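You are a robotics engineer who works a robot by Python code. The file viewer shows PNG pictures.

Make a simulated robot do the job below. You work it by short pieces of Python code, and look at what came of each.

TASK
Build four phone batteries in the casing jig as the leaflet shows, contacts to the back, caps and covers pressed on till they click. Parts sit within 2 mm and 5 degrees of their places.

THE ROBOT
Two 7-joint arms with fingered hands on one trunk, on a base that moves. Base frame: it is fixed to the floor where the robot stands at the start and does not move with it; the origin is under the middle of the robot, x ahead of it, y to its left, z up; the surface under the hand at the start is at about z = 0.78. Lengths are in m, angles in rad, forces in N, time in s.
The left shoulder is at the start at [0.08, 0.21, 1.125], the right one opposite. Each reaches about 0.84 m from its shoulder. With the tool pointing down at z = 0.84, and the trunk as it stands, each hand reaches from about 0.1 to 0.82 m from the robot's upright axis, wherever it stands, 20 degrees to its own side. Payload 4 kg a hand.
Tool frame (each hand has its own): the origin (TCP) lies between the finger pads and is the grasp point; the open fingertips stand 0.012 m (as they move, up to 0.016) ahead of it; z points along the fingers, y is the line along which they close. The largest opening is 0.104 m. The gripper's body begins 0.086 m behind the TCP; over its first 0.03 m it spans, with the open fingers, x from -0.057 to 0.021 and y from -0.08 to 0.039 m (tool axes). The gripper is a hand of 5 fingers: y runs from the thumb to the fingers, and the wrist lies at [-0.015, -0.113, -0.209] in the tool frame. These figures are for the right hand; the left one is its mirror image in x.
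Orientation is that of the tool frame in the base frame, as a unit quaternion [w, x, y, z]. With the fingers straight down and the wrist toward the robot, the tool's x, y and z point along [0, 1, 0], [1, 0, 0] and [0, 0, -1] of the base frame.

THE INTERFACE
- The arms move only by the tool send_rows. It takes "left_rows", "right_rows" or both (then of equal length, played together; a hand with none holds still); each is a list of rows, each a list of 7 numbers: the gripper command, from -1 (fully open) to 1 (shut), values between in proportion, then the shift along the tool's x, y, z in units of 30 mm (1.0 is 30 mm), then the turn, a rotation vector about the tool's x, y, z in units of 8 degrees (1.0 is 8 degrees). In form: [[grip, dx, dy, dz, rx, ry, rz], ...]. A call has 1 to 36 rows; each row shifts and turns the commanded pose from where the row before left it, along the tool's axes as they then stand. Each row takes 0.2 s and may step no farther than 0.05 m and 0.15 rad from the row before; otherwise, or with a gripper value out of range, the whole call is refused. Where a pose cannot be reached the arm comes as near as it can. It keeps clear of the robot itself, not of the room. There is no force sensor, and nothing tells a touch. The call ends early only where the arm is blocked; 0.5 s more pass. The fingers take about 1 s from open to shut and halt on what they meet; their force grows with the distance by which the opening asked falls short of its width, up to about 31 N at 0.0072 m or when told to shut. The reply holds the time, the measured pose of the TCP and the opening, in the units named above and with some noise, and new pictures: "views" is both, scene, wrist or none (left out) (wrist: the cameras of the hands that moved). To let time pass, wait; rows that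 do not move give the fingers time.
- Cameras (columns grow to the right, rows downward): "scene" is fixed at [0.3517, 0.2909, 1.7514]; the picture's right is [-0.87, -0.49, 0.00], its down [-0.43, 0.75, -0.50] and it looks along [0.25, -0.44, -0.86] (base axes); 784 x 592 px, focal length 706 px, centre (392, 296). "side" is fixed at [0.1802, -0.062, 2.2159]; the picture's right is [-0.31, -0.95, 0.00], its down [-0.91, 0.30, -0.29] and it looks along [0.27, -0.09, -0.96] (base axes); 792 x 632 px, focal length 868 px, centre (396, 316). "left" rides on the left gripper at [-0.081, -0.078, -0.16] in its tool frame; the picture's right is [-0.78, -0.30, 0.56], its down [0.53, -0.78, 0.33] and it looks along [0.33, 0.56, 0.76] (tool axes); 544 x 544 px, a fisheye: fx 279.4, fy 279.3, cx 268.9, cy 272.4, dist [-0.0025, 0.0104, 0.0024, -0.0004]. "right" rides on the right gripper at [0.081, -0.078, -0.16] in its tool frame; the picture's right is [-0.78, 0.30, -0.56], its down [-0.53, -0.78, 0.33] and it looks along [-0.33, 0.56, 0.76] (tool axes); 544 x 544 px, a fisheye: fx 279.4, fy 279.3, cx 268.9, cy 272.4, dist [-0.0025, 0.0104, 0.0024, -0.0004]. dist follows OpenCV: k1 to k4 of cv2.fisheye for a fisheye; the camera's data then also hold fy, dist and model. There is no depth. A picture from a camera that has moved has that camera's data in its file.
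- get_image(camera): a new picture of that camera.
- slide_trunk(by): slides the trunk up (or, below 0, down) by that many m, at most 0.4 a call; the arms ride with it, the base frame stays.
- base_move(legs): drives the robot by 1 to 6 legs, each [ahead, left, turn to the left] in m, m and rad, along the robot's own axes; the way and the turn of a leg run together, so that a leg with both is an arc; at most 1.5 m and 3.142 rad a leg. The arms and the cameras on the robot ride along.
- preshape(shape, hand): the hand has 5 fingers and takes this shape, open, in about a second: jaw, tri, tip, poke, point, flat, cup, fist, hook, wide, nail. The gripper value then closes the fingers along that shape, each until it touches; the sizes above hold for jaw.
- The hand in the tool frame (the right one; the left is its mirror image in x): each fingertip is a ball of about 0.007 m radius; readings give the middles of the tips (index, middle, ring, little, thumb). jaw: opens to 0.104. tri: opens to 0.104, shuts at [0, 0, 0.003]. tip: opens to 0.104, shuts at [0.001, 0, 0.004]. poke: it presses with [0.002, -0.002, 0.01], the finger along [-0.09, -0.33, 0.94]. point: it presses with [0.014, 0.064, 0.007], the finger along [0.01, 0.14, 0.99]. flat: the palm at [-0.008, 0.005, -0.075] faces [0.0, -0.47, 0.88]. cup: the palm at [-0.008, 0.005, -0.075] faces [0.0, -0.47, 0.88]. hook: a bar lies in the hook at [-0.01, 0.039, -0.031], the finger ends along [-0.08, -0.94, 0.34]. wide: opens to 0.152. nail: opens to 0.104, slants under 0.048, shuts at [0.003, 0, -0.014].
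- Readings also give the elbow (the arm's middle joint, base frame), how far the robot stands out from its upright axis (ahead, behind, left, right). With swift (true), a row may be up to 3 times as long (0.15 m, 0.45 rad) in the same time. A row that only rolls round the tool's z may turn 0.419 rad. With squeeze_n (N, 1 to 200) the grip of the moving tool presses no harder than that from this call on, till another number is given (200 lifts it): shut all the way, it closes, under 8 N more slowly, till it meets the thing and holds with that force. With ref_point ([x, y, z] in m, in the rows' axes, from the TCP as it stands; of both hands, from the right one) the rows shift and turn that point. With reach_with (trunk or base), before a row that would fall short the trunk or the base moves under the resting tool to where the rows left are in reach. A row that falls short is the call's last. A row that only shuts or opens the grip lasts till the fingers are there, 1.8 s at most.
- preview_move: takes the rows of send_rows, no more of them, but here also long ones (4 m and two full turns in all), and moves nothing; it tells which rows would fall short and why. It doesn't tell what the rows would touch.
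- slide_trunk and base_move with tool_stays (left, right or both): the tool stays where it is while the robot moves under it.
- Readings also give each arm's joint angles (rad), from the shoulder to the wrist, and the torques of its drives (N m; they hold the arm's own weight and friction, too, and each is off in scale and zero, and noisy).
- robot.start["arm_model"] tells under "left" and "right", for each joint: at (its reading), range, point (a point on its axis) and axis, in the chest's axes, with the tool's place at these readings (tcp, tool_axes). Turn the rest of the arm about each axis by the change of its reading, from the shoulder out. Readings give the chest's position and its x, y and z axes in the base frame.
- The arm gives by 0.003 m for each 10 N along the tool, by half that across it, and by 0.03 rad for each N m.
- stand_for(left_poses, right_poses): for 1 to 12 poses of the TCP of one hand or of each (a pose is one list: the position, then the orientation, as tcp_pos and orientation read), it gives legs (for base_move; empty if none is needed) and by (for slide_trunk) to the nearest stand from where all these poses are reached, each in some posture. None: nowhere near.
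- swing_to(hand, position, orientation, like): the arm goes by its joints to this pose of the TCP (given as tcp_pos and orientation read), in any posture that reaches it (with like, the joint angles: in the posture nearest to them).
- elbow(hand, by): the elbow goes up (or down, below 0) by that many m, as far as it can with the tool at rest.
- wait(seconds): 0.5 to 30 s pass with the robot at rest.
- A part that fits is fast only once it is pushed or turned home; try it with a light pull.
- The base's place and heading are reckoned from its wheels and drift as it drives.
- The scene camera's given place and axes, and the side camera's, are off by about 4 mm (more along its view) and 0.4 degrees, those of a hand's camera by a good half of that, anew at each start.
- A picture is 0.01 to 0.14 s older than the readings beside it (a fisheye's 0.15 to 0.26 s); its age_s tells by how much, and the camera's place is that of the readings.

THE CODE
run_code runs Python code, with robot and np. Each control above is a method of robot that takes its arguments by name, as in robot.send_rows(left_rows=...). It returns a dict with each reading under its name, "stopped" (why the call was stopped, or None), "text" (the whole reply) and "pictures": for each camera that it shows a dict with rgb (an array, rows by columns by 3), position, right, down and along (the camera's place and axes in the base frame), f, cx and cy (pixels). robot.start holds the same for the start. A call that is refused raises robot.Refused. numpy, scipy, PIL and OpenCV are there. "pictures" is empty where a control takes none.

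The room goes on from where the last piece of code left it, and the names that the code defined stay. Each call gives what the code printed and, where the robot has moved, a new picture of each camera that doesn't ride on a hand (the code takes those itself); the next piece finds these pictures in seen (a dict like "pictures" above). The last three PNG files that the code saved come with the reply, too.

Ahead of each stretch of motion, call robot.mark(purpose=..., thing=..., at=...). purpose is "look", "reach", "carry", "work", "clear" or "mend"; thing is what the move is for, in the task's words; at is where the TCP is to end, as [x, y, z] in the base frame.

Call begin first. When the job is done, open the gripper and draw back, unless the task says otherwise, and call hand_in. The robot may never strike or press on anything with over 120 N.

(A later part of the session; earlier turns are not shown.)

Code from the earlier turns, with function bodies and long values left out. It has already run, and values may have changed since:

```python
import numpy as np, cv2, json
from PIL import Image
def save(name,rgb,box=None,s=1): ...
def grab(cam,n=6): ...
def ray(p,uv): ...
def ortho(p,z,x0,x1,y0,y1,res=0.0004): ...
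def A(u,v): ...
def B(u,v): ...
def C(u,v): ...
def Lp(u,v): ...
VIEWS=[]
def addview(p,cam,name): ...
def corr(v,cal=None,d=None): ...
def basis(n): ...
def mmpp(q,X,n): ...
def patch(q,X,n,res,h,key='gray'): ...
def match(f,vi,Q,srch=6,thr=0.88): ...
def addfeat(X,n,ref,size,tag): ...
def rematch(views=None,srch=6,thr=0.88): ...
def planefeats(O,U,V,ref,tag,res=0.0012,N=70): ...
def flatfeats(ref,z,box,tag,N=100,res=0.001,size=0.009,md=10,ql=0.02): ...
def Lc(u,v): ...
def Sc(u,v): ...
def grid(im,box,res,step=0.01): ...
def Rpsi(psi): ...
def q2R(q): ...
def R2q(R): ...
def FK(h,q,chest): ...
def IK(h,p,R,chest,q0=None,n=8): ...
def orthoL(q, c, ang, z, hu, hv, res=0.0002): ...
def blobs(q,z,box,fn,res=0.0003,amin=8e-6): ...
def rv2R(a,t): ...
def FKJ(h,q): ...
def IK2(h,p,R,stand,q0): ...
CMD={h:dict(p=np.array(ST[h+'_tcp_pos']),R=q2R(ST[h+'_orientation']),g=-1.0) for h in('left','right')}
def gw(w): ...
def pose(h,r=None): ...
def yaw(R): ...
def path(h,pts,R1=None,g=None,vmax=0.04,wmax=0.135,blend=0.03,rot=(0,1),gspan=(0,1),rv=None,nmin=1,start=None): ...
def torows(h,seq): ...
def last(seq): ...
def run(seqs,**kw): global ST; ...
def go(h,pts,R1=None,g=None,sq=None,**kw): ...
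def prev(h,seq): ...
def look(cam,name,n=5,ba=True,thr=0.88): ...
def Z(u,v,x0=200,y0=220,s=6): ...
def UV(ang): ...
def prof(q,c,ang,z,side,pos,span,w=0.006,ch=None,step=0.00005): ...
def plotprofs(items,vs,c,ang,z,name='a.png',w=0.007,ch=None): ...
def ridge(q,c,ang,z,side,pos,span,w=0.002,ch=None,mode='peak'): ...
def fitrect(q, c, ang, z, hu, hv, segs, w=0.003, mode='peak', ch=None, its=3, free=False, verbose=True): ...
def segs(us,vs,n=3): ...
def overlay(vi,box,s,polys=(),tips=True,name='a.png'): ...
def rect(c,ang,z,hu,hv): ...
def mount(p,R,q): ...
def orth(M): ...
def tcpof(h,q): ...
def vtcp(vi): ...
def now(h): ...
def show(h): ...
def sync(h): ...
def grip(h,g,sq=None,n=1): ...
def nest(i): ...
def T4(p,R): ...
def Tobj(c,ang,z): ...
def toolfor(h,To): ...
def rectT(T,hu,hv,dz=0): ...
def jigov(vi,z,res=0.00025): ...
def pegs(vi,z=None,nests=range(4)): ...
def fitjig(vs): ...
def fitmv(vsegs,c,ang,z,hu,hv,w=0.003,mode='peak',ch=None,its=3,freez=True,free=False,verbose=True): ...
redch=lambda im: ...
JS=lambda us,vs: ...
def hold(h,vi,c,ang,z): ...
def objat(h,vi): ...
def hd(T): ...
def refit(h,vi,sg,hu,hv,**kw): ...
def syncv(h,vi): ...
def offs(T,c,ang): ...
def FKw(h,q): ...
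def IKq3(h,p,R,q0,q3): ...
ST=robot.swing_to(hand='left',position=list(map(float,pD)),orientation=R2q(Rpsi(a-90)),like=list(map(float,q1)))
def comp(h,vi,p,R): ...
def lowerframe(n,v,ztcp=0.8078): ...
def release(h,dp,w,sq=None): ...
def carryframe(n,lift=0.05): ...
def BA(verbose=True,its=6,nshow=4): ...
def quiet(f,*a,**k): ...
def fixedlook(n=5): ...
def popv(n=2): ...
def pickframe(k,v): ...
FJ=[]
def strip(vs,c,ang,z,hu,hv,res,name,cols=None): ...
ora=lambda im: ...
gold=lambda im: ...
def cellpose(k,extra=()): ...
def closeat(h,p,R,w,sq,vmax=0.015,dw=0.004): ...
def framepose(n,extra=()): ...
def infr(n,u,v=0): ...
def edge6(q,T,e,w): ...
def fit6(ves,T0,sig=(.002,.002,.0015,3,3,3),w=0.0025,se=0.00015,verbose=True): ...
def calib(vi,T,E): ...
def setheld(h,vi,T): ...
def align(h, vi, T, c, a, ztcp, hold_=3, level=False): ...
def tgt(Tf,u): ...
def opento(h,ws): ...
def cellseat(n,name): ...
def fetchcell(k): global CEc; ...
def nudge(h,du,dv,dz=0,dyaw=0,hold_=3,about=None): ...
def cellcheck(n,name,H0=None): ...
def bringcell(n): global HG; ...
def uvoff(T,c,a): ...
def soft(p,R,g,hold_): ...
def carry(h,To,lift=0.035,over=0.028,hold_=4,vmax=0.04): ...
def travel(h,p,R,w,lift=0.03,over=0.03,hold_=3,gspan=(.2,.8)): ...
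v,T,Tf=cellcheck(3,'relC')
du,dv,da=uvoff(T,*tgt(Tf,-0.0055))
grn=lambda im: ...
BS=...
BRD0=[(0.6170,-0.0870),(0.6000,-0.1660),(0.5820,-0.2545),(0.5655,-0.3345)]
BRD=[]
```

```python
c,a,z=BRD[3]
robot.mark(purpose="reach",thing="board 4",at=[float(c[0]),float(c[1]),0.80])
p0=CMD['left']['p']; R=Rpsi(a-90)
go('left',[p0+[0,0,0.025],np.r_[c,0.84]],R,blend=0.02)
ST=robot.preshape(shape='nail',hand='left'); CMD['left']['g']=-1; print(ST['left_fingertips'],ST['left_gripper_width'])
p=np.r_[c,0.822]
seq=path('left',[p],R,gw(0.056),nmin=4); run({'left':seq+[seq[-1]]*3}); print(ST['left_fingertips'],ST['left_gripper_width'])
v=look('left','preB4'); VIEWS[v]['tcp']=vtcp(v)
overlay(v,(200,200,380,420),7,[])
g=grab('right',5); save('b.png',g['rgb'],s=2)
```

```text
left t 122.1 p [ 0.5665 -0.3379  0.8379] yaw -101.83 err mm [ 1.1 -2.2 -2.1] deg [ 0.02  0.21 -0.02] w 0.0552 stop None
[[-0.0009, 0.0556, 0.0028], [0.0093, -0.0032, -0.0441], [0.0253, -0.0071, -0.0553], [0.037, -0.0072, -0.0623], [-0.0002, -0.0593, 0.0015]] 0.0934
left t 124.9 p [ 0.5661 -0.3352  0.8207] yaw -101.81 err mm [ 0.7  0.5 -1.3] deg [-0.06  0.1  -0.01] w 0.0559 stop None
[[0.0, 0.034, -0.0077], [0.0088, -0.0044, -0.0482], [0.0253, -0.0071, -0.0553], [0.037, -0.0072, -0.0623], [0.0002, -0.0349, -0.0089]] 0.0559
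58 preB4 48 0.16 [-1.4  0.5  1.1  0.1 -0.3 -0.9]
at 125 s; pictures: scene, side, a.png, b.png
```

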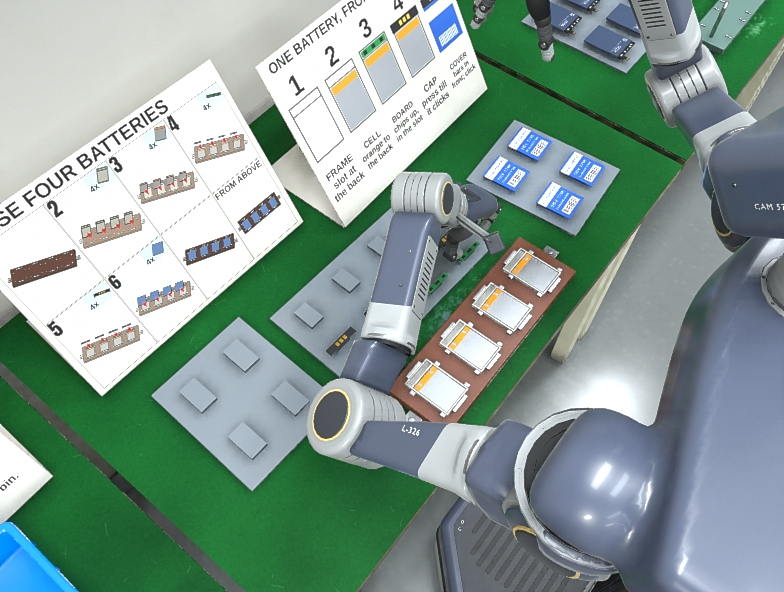

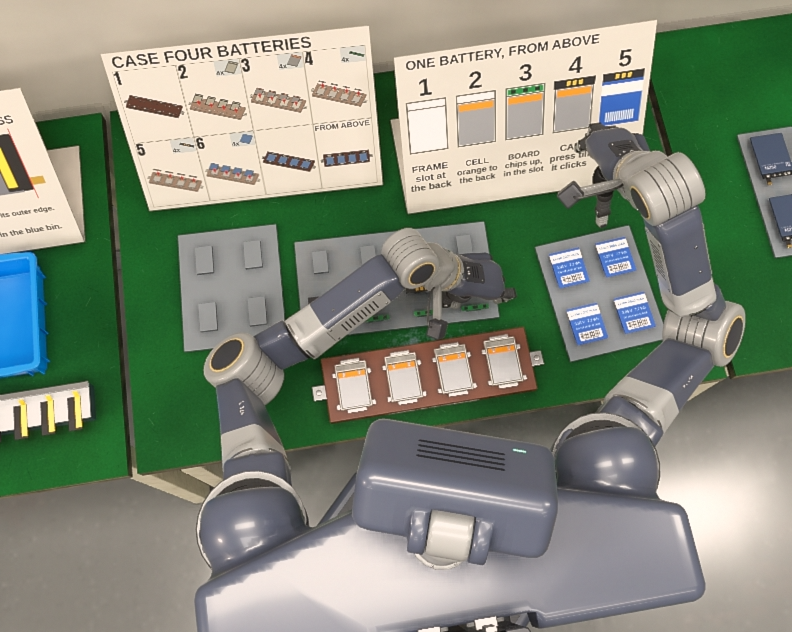

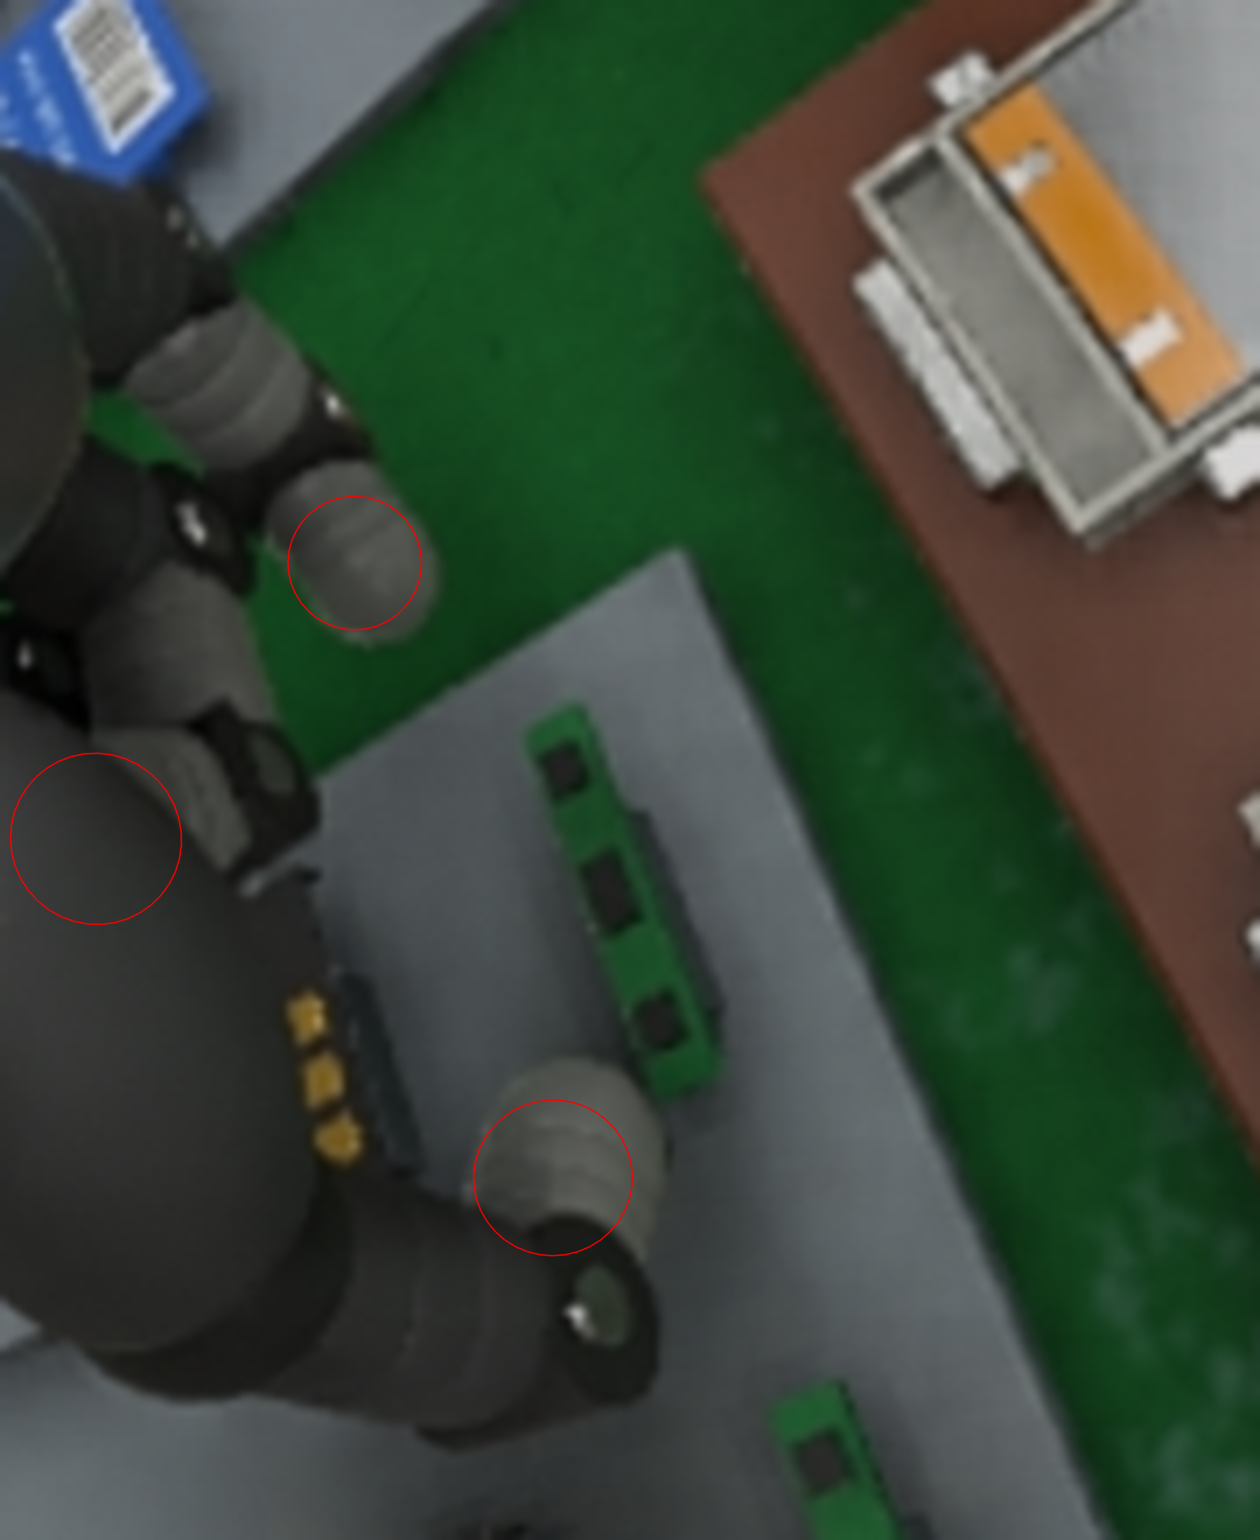

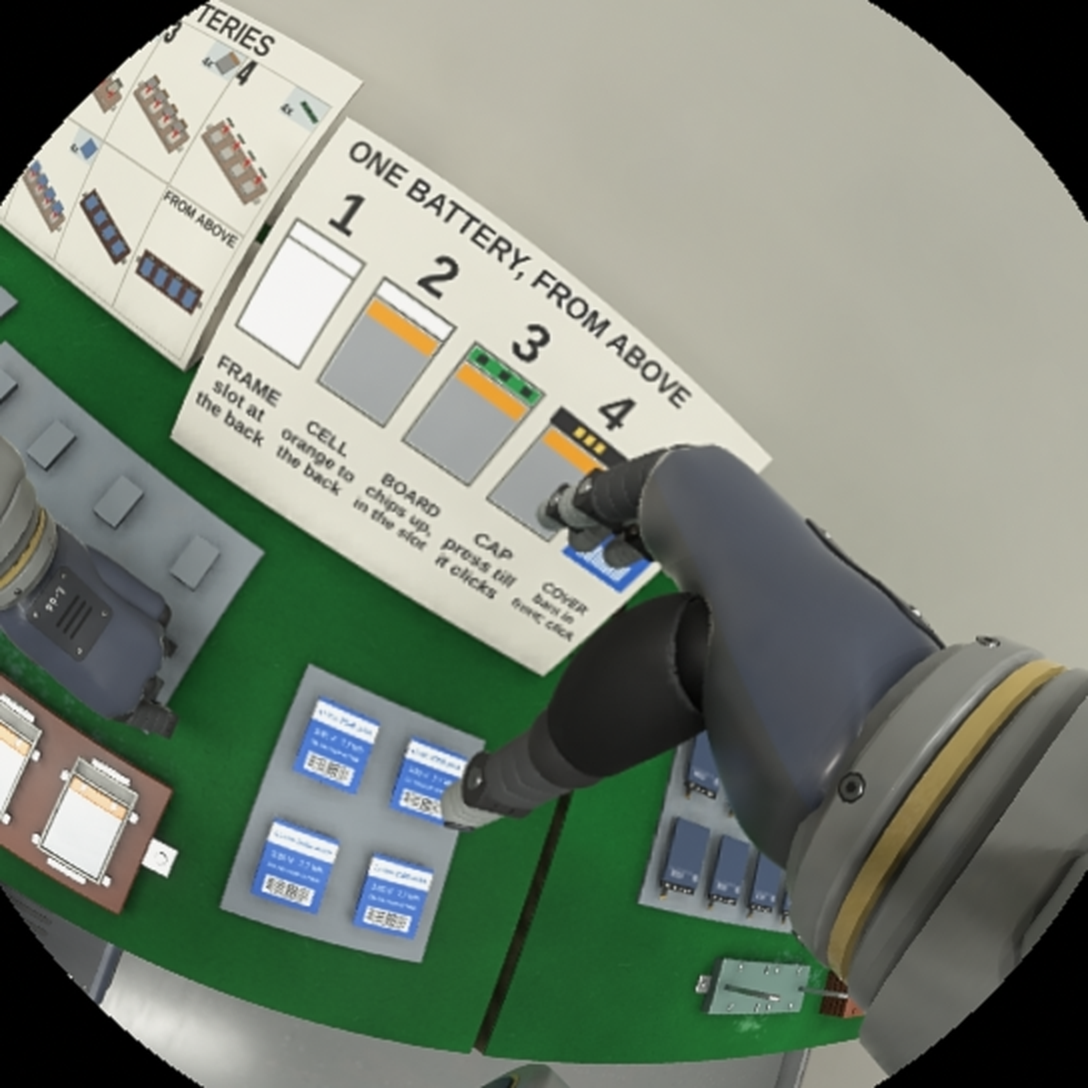

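```python
p=np.r_[c,0.812]; p,_=comp('left',v,p,R)
seq=path('left',[p],R,gw(0.051),nmin=3); run({'left':seq+[seq[-1]]*3}); print(ST['left_fingertips'],ST['left_gripper_width'])
v=look('left','preB4b'); VIEWS[v]['tcp']=vtcp(v); print(vtcp(v)[0])
overlay(v,(220,255,320,395),11,[])
save('b.png',VIEWS[v]['rgb'],(220,255,320,395),11)
save('c.png',np.hstack([np.array(Image.fromarray(VIEWS[i]['rgb']).crop((260,350,330,430)).resize((700,800),Image.LANCZOS)) for i in (2,57)]))
```

```text
left t 126.6 p [ 0.5647 -0.3372  0.8127] yaw -101.83 err mm [-0.4 -0.4  0. ] deg [ 0.06  0.11 -0.02] w 0.0508 stop None
[[-0.0005, 0.0325, -0.0116], [0.0095, -0.0038, -0.0468], [0.0255, -0.0073, -0.0567], [0.036, -0.0074, -0.0626], [0.0002, -0.033, -0.0124]] 0.0508
59 preB4b 50 0.15 [-0.7 -0.4  0.4 -0.3  0.7  0.4]
[ 0.5655159  -0.33709704  0.81233765]
at 127 s; pictures: scene, side, a.png, b.png, c.png
```

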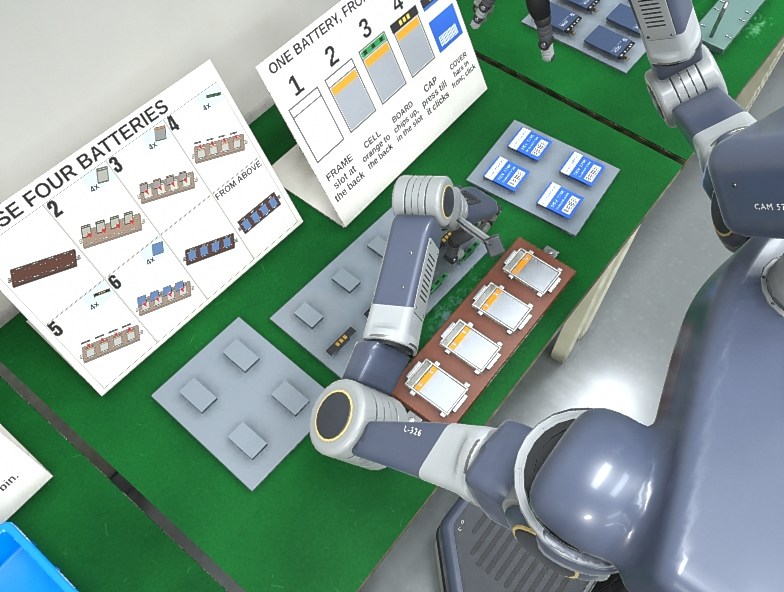

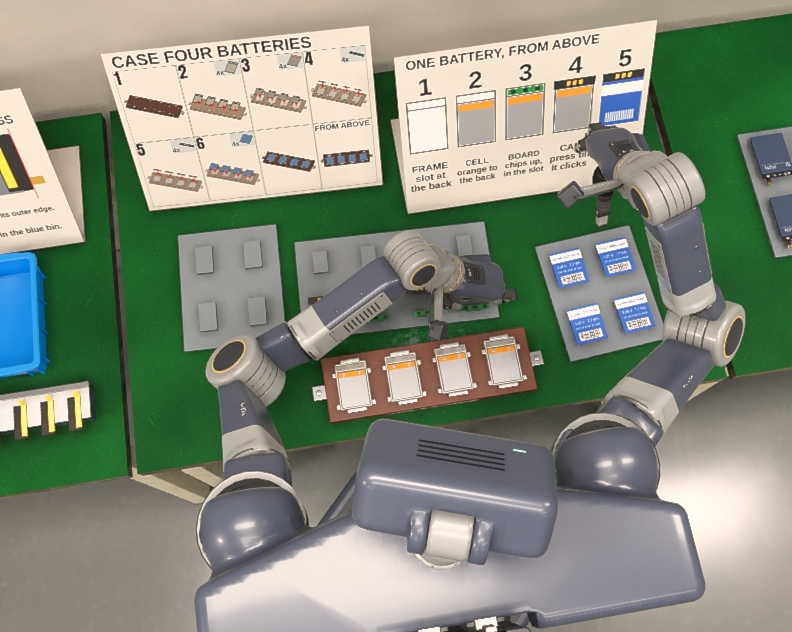

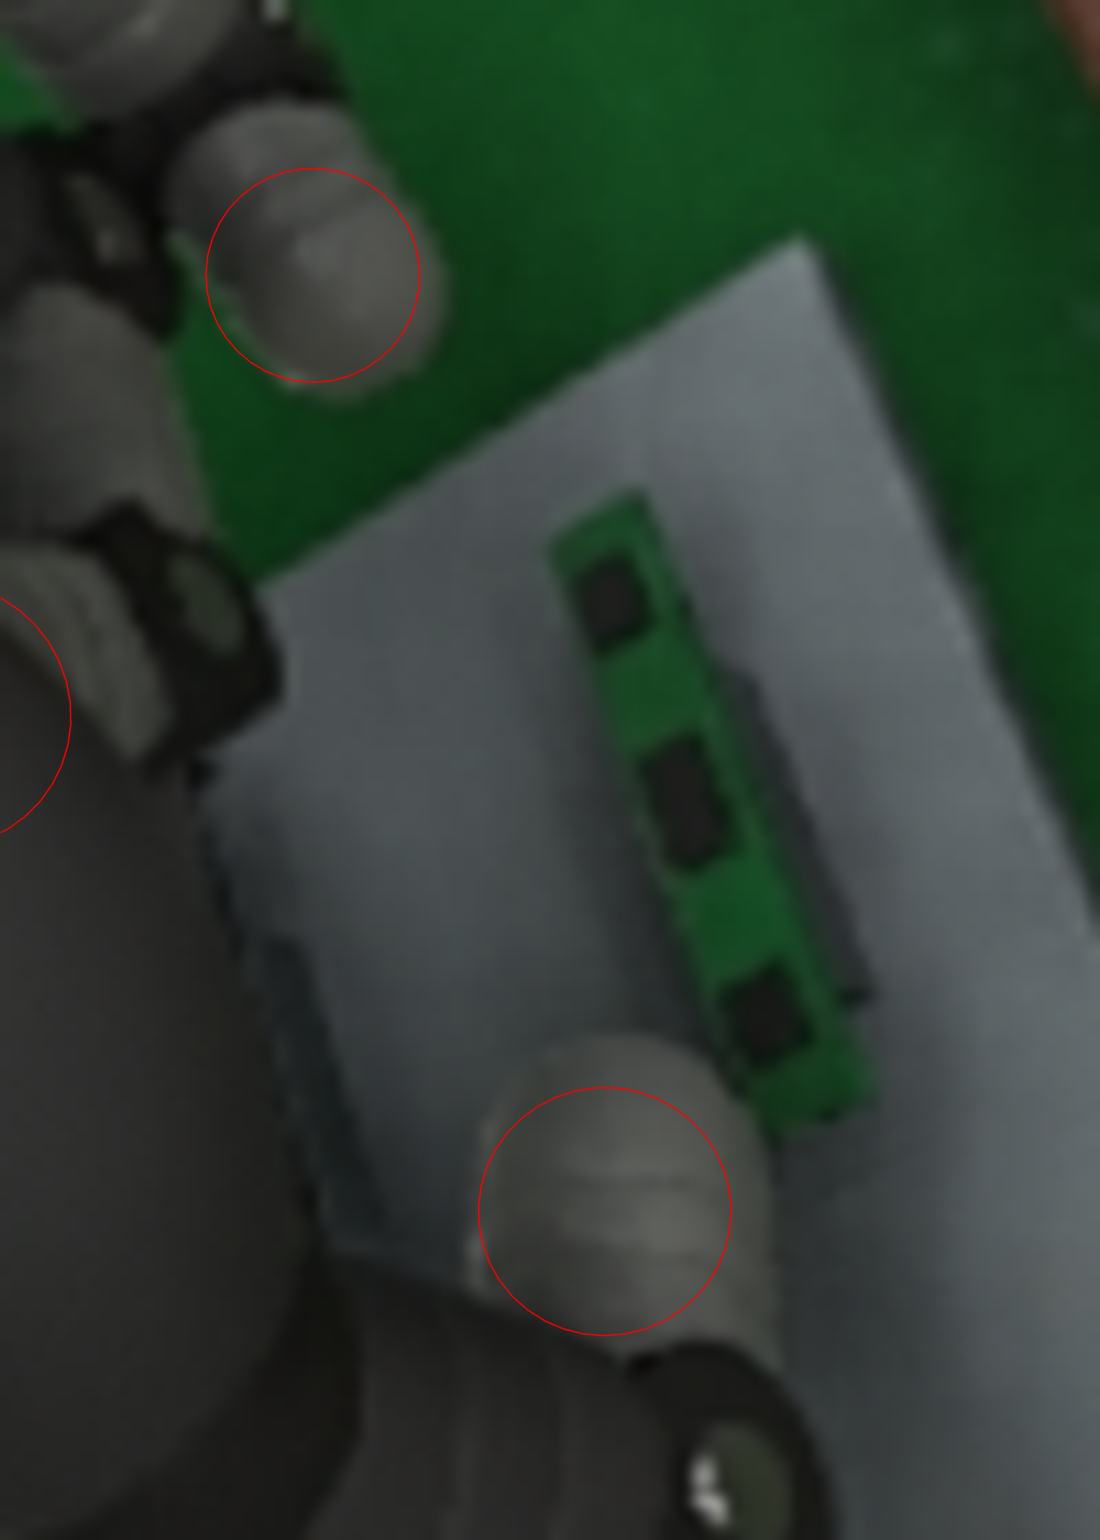

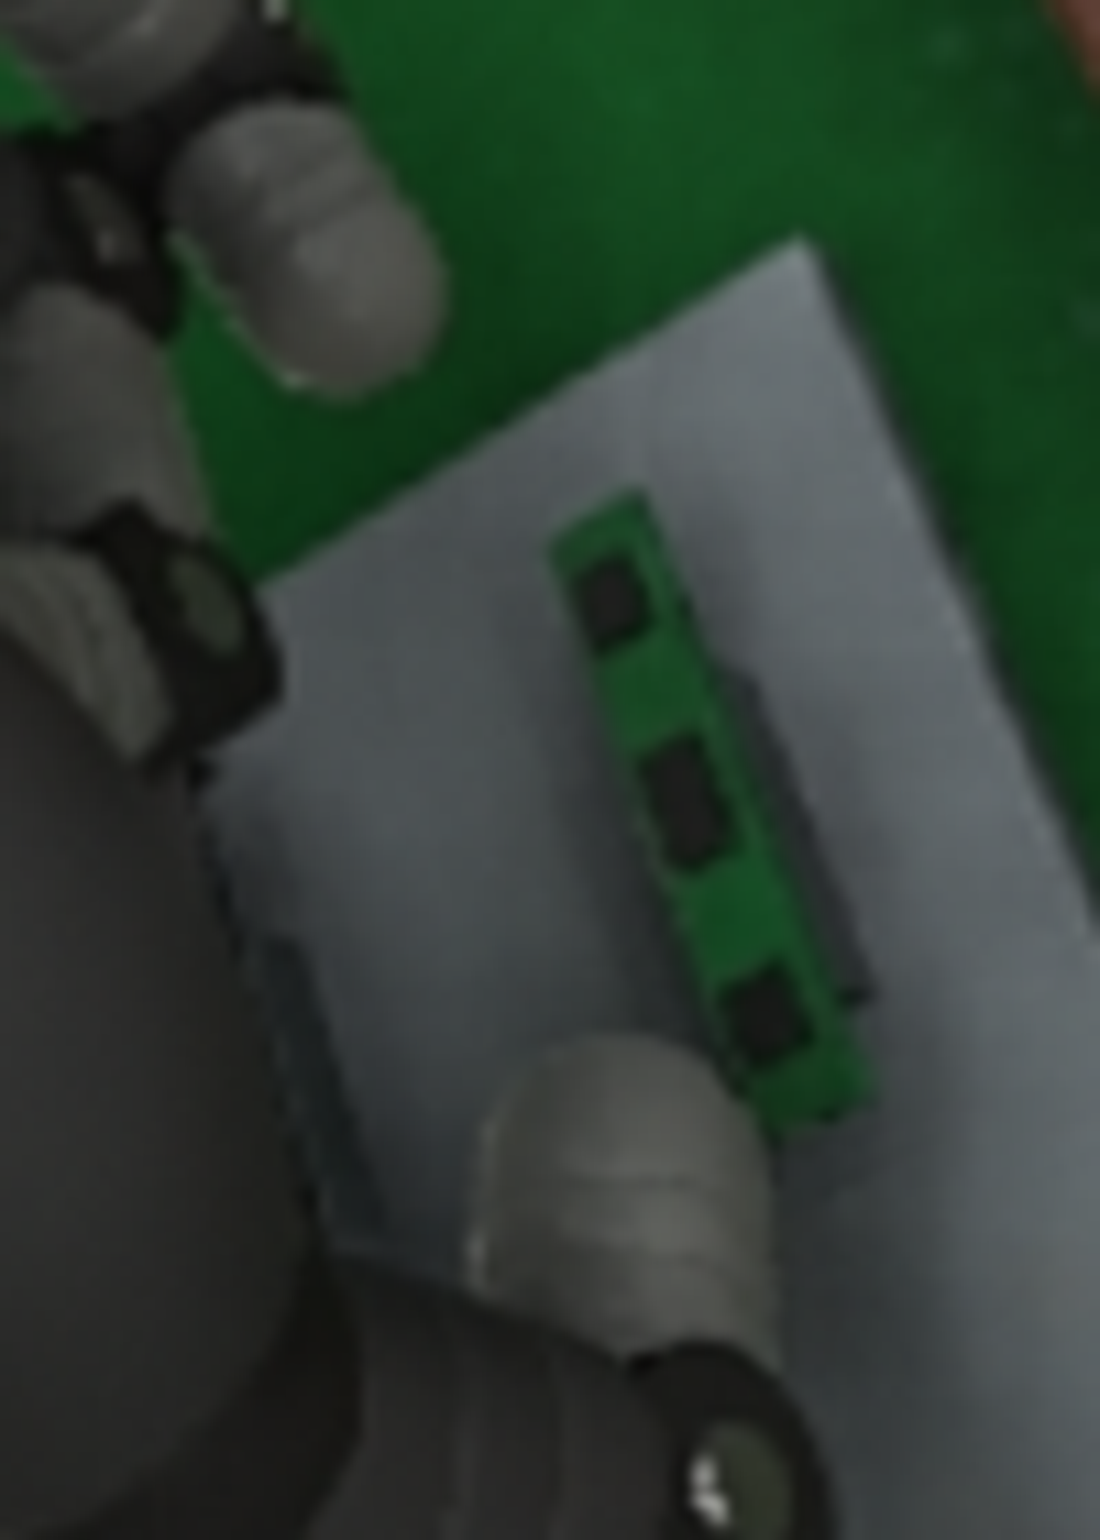

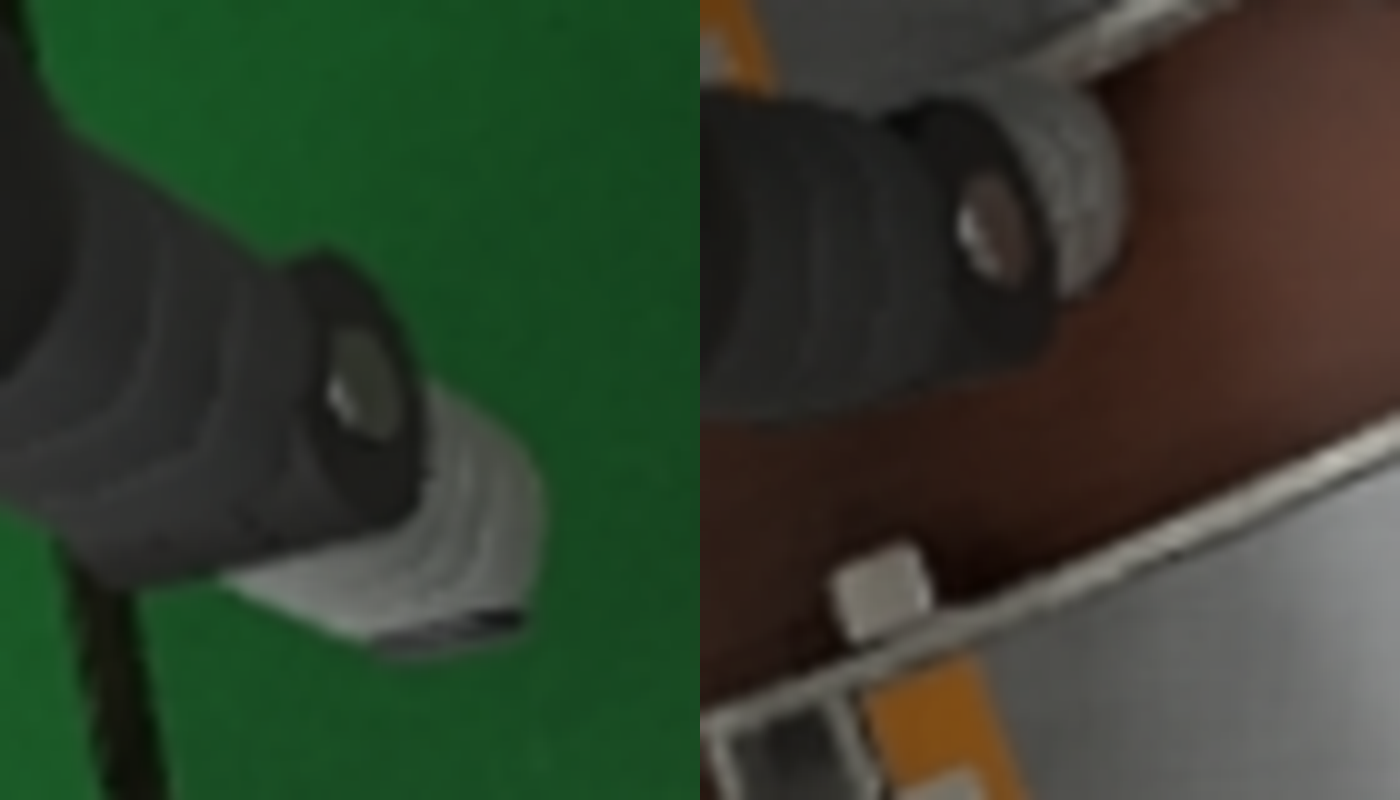

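```python
BV=[(34,35,6,3,4,8,11,36),(39,40,34,6,3,8,25,41),(45,46,39,6,3,4,21,47),(51,52,45,3,4,0,7)]
def boardpose(k,extra=()):
    BRD[k]=quiet(fitmv,[(i,BS) for i in BV[k]+tuple(extra)],*BRD[k],0.0043,0.0238,w=0.002,mode='bright',ch=grn); return BRD[k]
c,a,z=boardpose(3,(58,)); print(c,a,z); U,V=UV(a)
# chips: same in every board
chipim=orthoL(corr(52),c,a,z+0.001,0.008,0.028,0.00005); save('b.png',np.vstack([chipim,orthoL(corr(59),c,a,z+0.001,0.008,0.028,0.00005)]))
p=np.r_[c,0.7885]+0.0005*U+0.0005*V; p,R2=comp('left',59,p,Rpsi(a-90))
seq=path('left',[p+[0,0,0.003]],R2,gw(0.055),vmax=0.008,gspan=(0,.4)); run({'left':seq+[(p+[0,0,0.001],R2,gw(0.055))]+[(p,R2,gw(0.055))]*4}); print(ST['left_fingertips'],ST['left_gripper_width'])
v=look('left','atB4'); VIEWS[v]['tcp']=vtcp(v); print(vtcp(v)[0])
overlay(v,(220,255,320,395),11,[rect(*boardpose(3),0.004,0.0235)])
```

```text
[ 0.56535177 -0.33552982] -11.775586043239743 0.7961917516904519
left t 128.6 p [ 0.5669 -0.3332  0.7871] yaw -101.85 err mm [ 1.4  1.6 -1.7] deg [ 0.11  0.12 -0.08] w 0.055 stop None
[[-0.0015, 0.0349, -0.0097], [0.0095, -0.0038, -0.0468], [0.0243, -0.0069, -0.0556], [0.0354, -0.0085, -0.0623], [0.0, -0.0353, -0.0097]] 0.055
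60 atB4 51 0.12 [ 0.3 -0.3 -0.5 -0.4 -0.8 -1. ]
[ 0.56635429 -0.33338694  0.7884039 ]
at 129 s; pictures: scene, side, b.png, a.png
```

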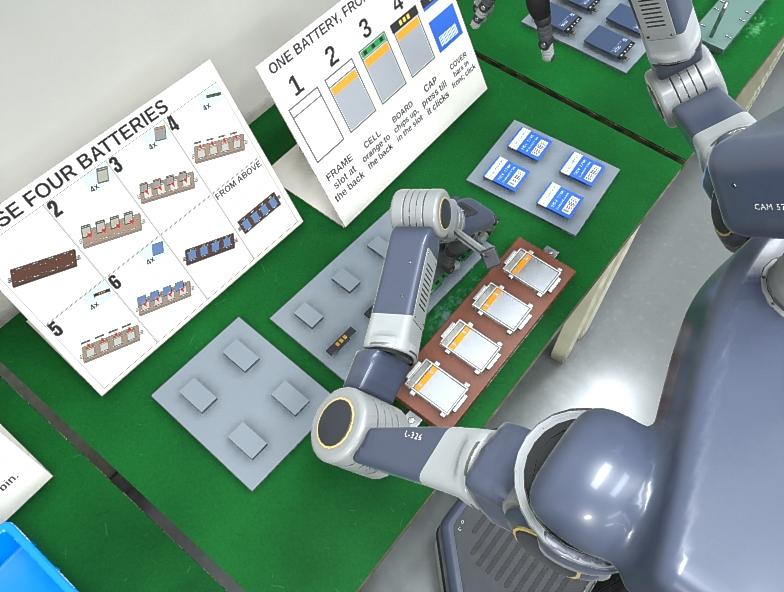

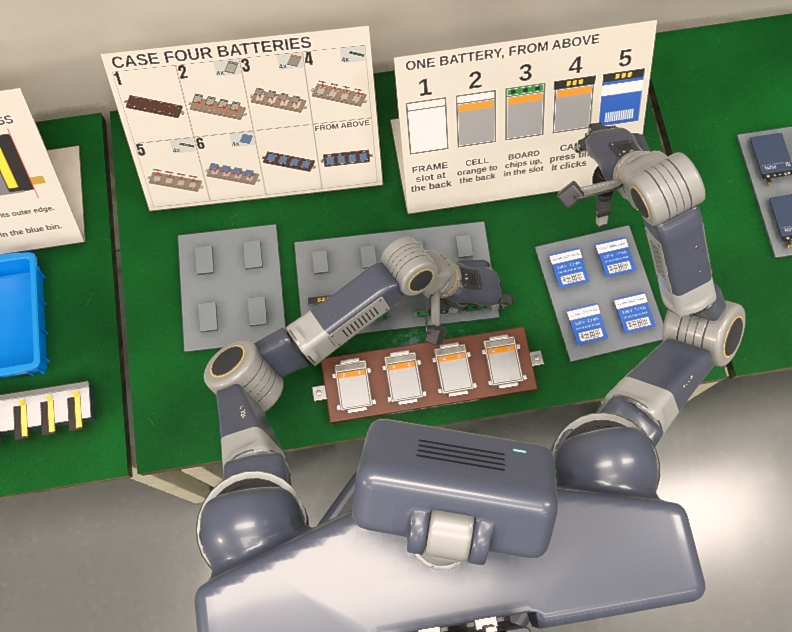

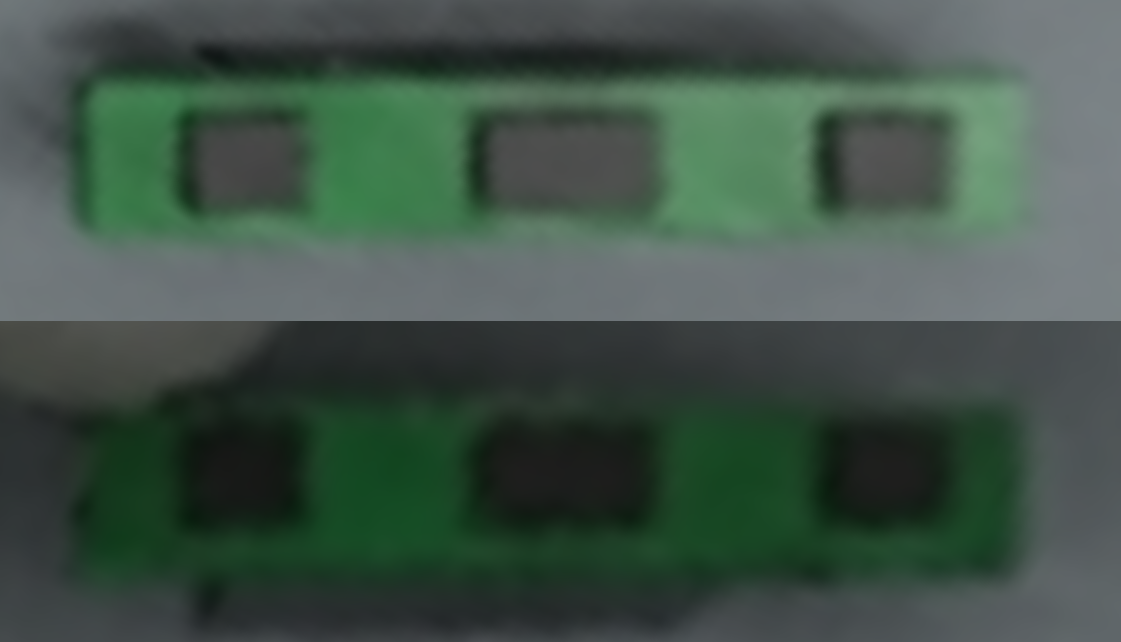

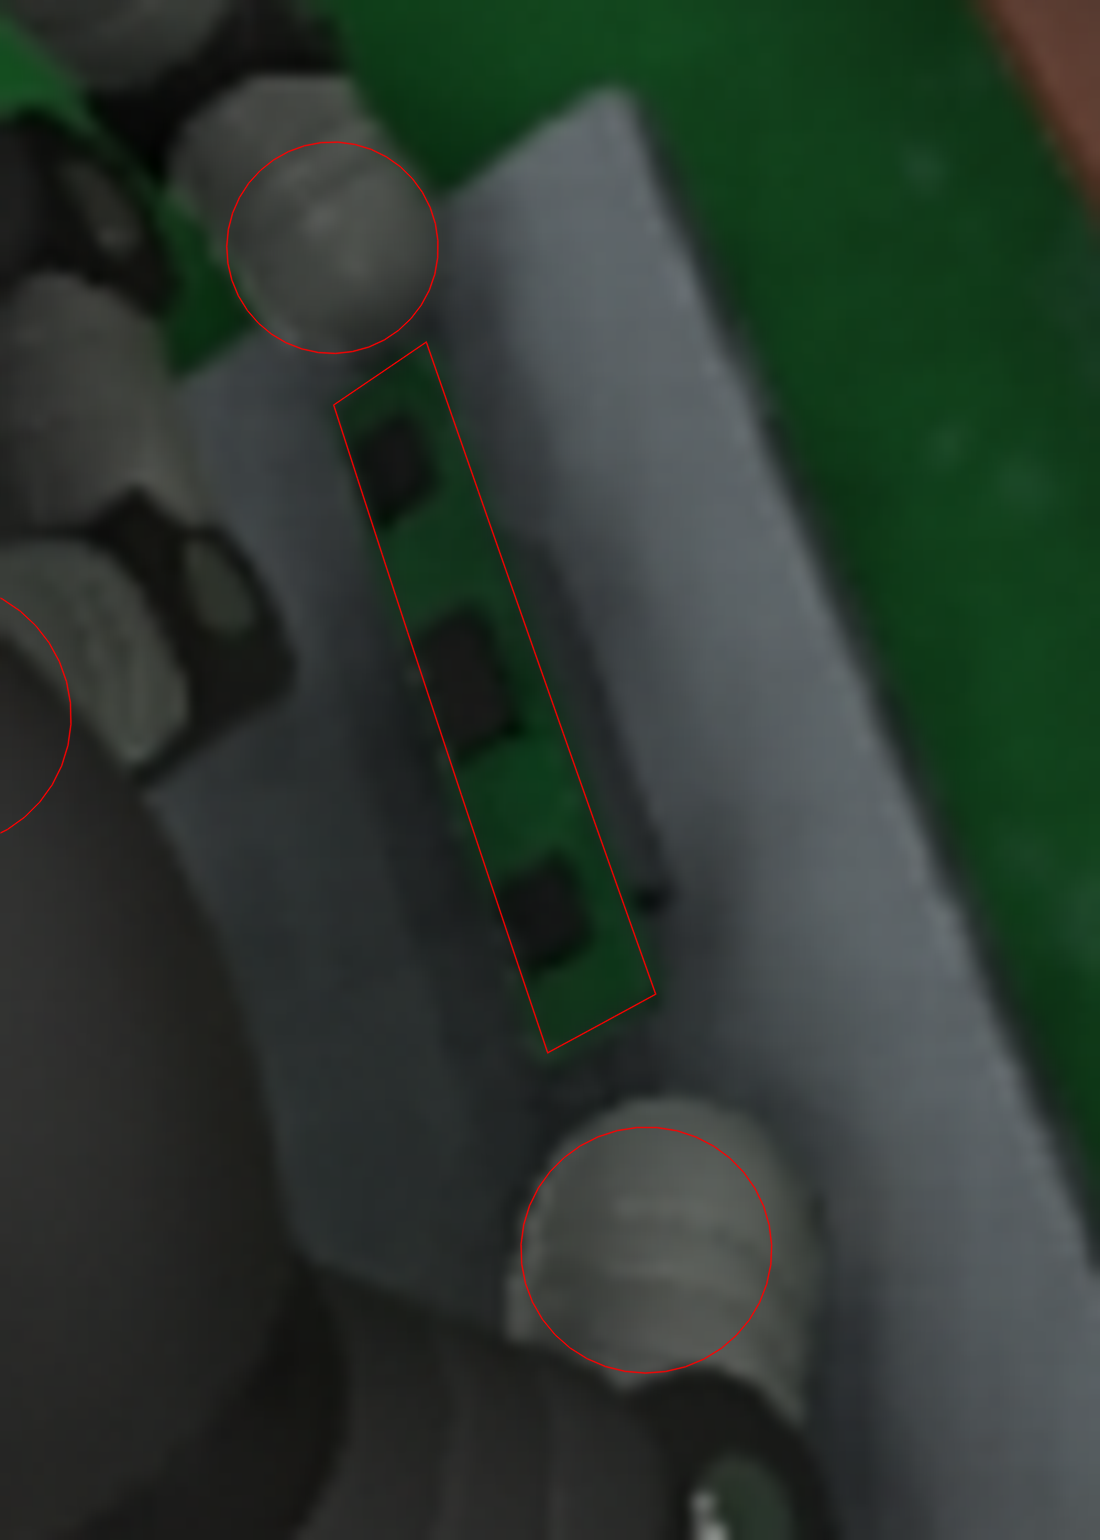

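```python
p=CMD['left']['p']-0.0017*V+[0,0,-0.0018]; R2=CMD['left']['R']
run({'left':[(p,R2,gw(0.055))]*3+[(p,R2,gw(0.036))]},squeeze_n=3); print(ST['left_fingertips'],ST['left_gripper_width'])
v=look('left','gripB4'); VIEWS[v]['tcp']=vtcp(v); print(vtcp(v)[0])
overlay(v,(220,255,320,395),11,[rect(*boardpose(3),0.004,0.0235)])
```

```text
left t 130.3 p [ 0.5648 -0.3358  0.7869] yaw -101.80 err mm [-0.3  0.7 -0.1] deg [-0.07  0.2  -0.03] w 0.0426 stop None
[[-0.001, 0.0281, -0.0148], [0.0088, -0.0044, -0.0507], [0.0247, -0.007, -0.0589], [0.0367, -0.0078, -0.0645], [-0.0012, -0.0295, -0.0145]] 0.0426
61 gripB4 51 0.1 [-1.7  1.   1.5 -0.3  0.2 -0. ]
[ 0.56526472 -0.33543448  0.78686869]
at 130 s; pictures: scene, side, a.png
```

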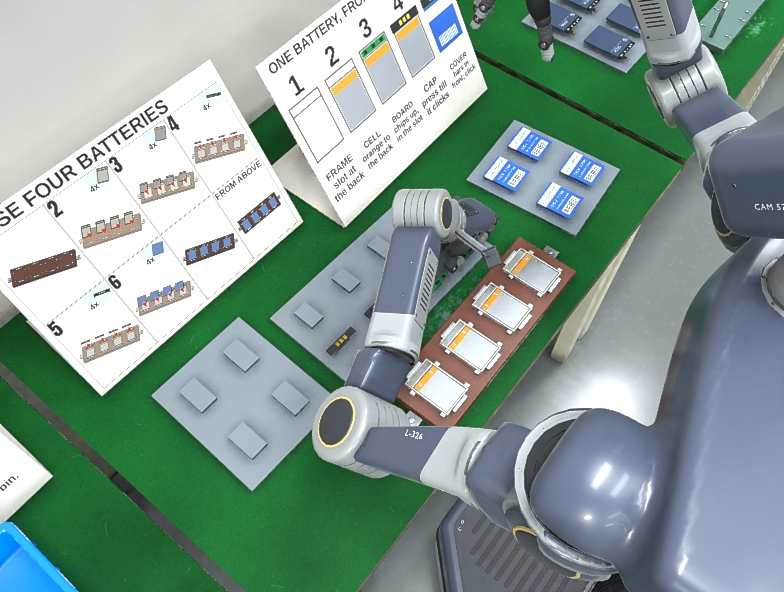

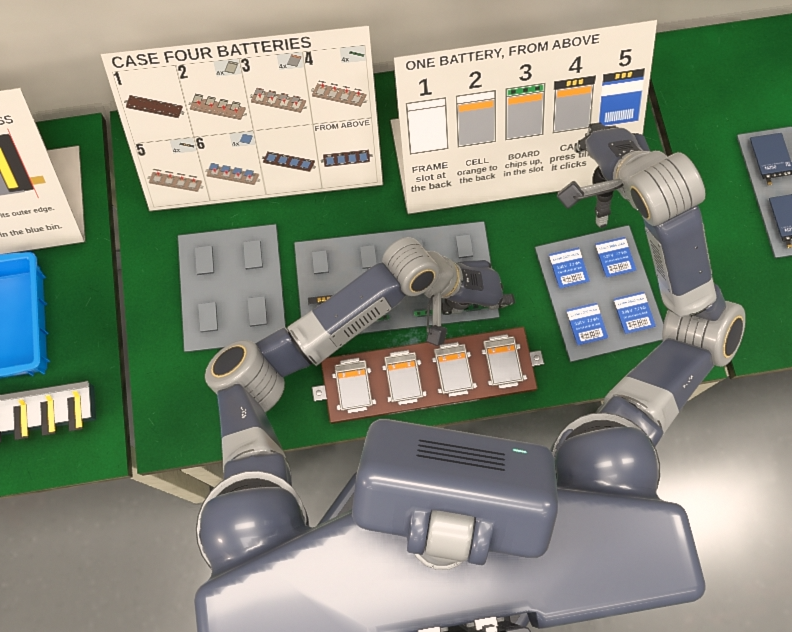

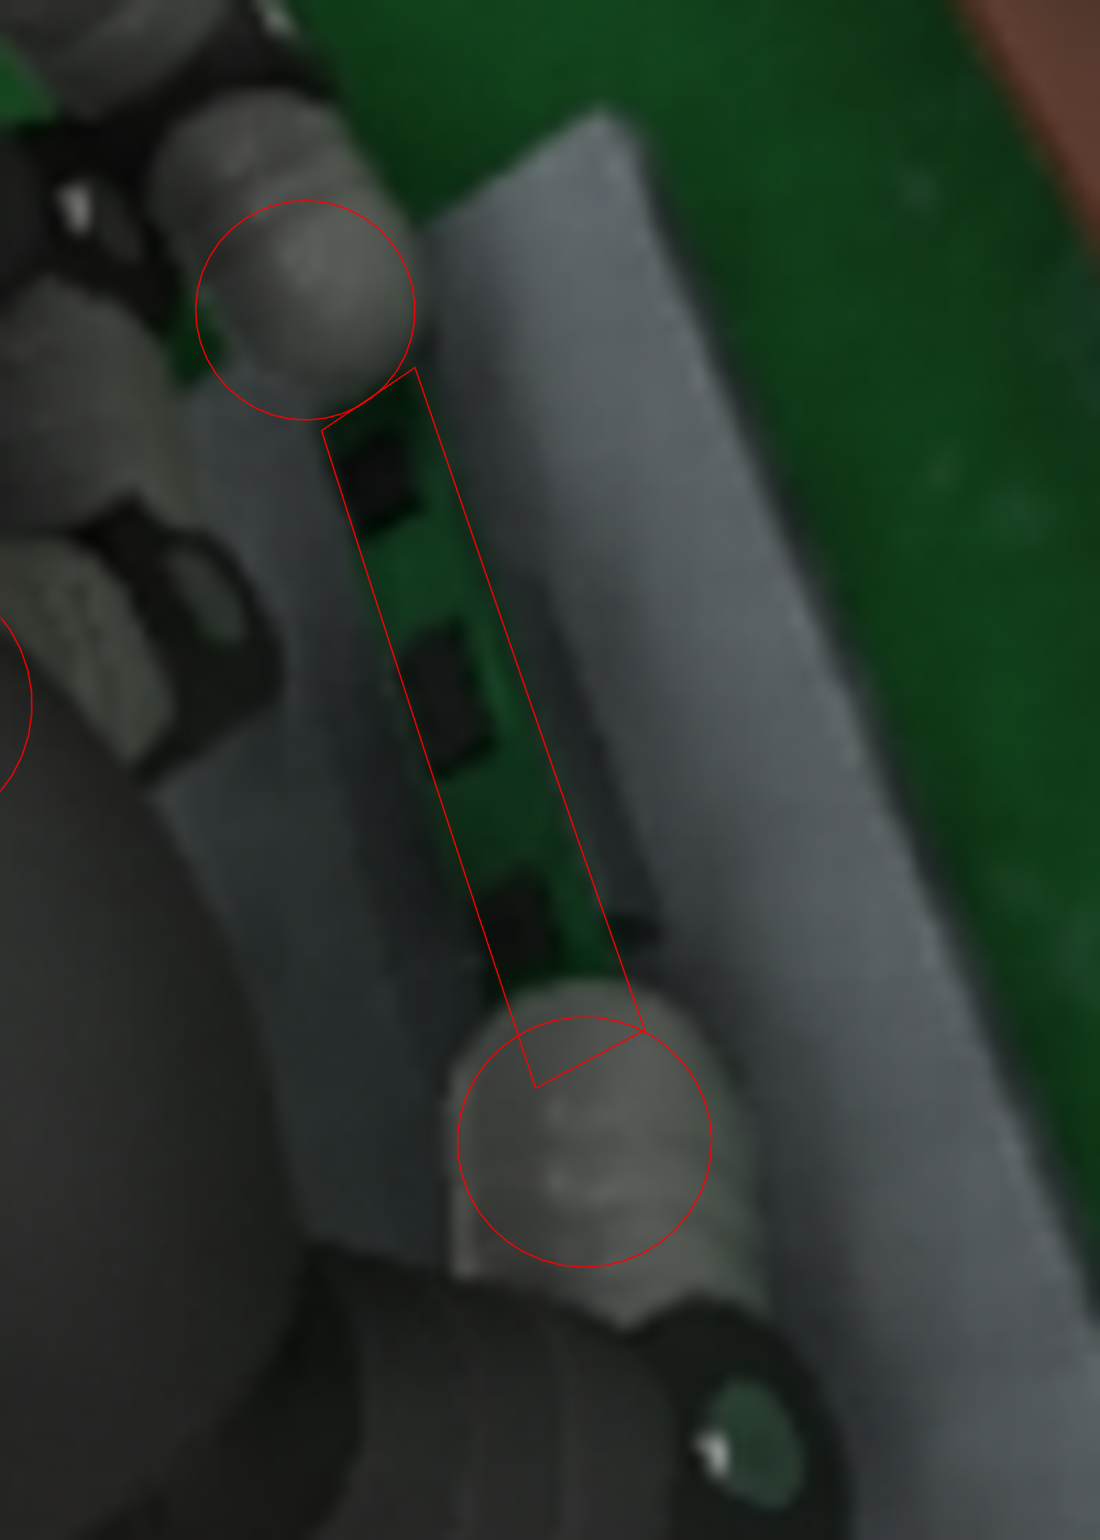

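```python
def enh(vi,box,s,gain=2.6):
    q=VIEWS[vi]; im=np.array(Image.fromarray(q['rgb']).crop(box).resize(((box[2]-box[0])*s,(box[3]-box[1])*s),Image.BICUBIC)).astype(float)
    return (255*np.clip(im/255*gain,0,1)**0.8).astype(np.uint8)
save('a.png',np.hstack([enh(i,(232,265,296,365),11) for i in (60,61)]))
save('b.png',np.vstack([(255*np.clip(orthoL(corr(i),BRD[3][0],BRD[3][1],BRD[3][2],0.011,0.034,0.00005)/255*2.6,0,1)**.8).astype(np.uint8) for i in (60,61)]))
```

```text
at 130 s; pictures: a.png, b.png
```

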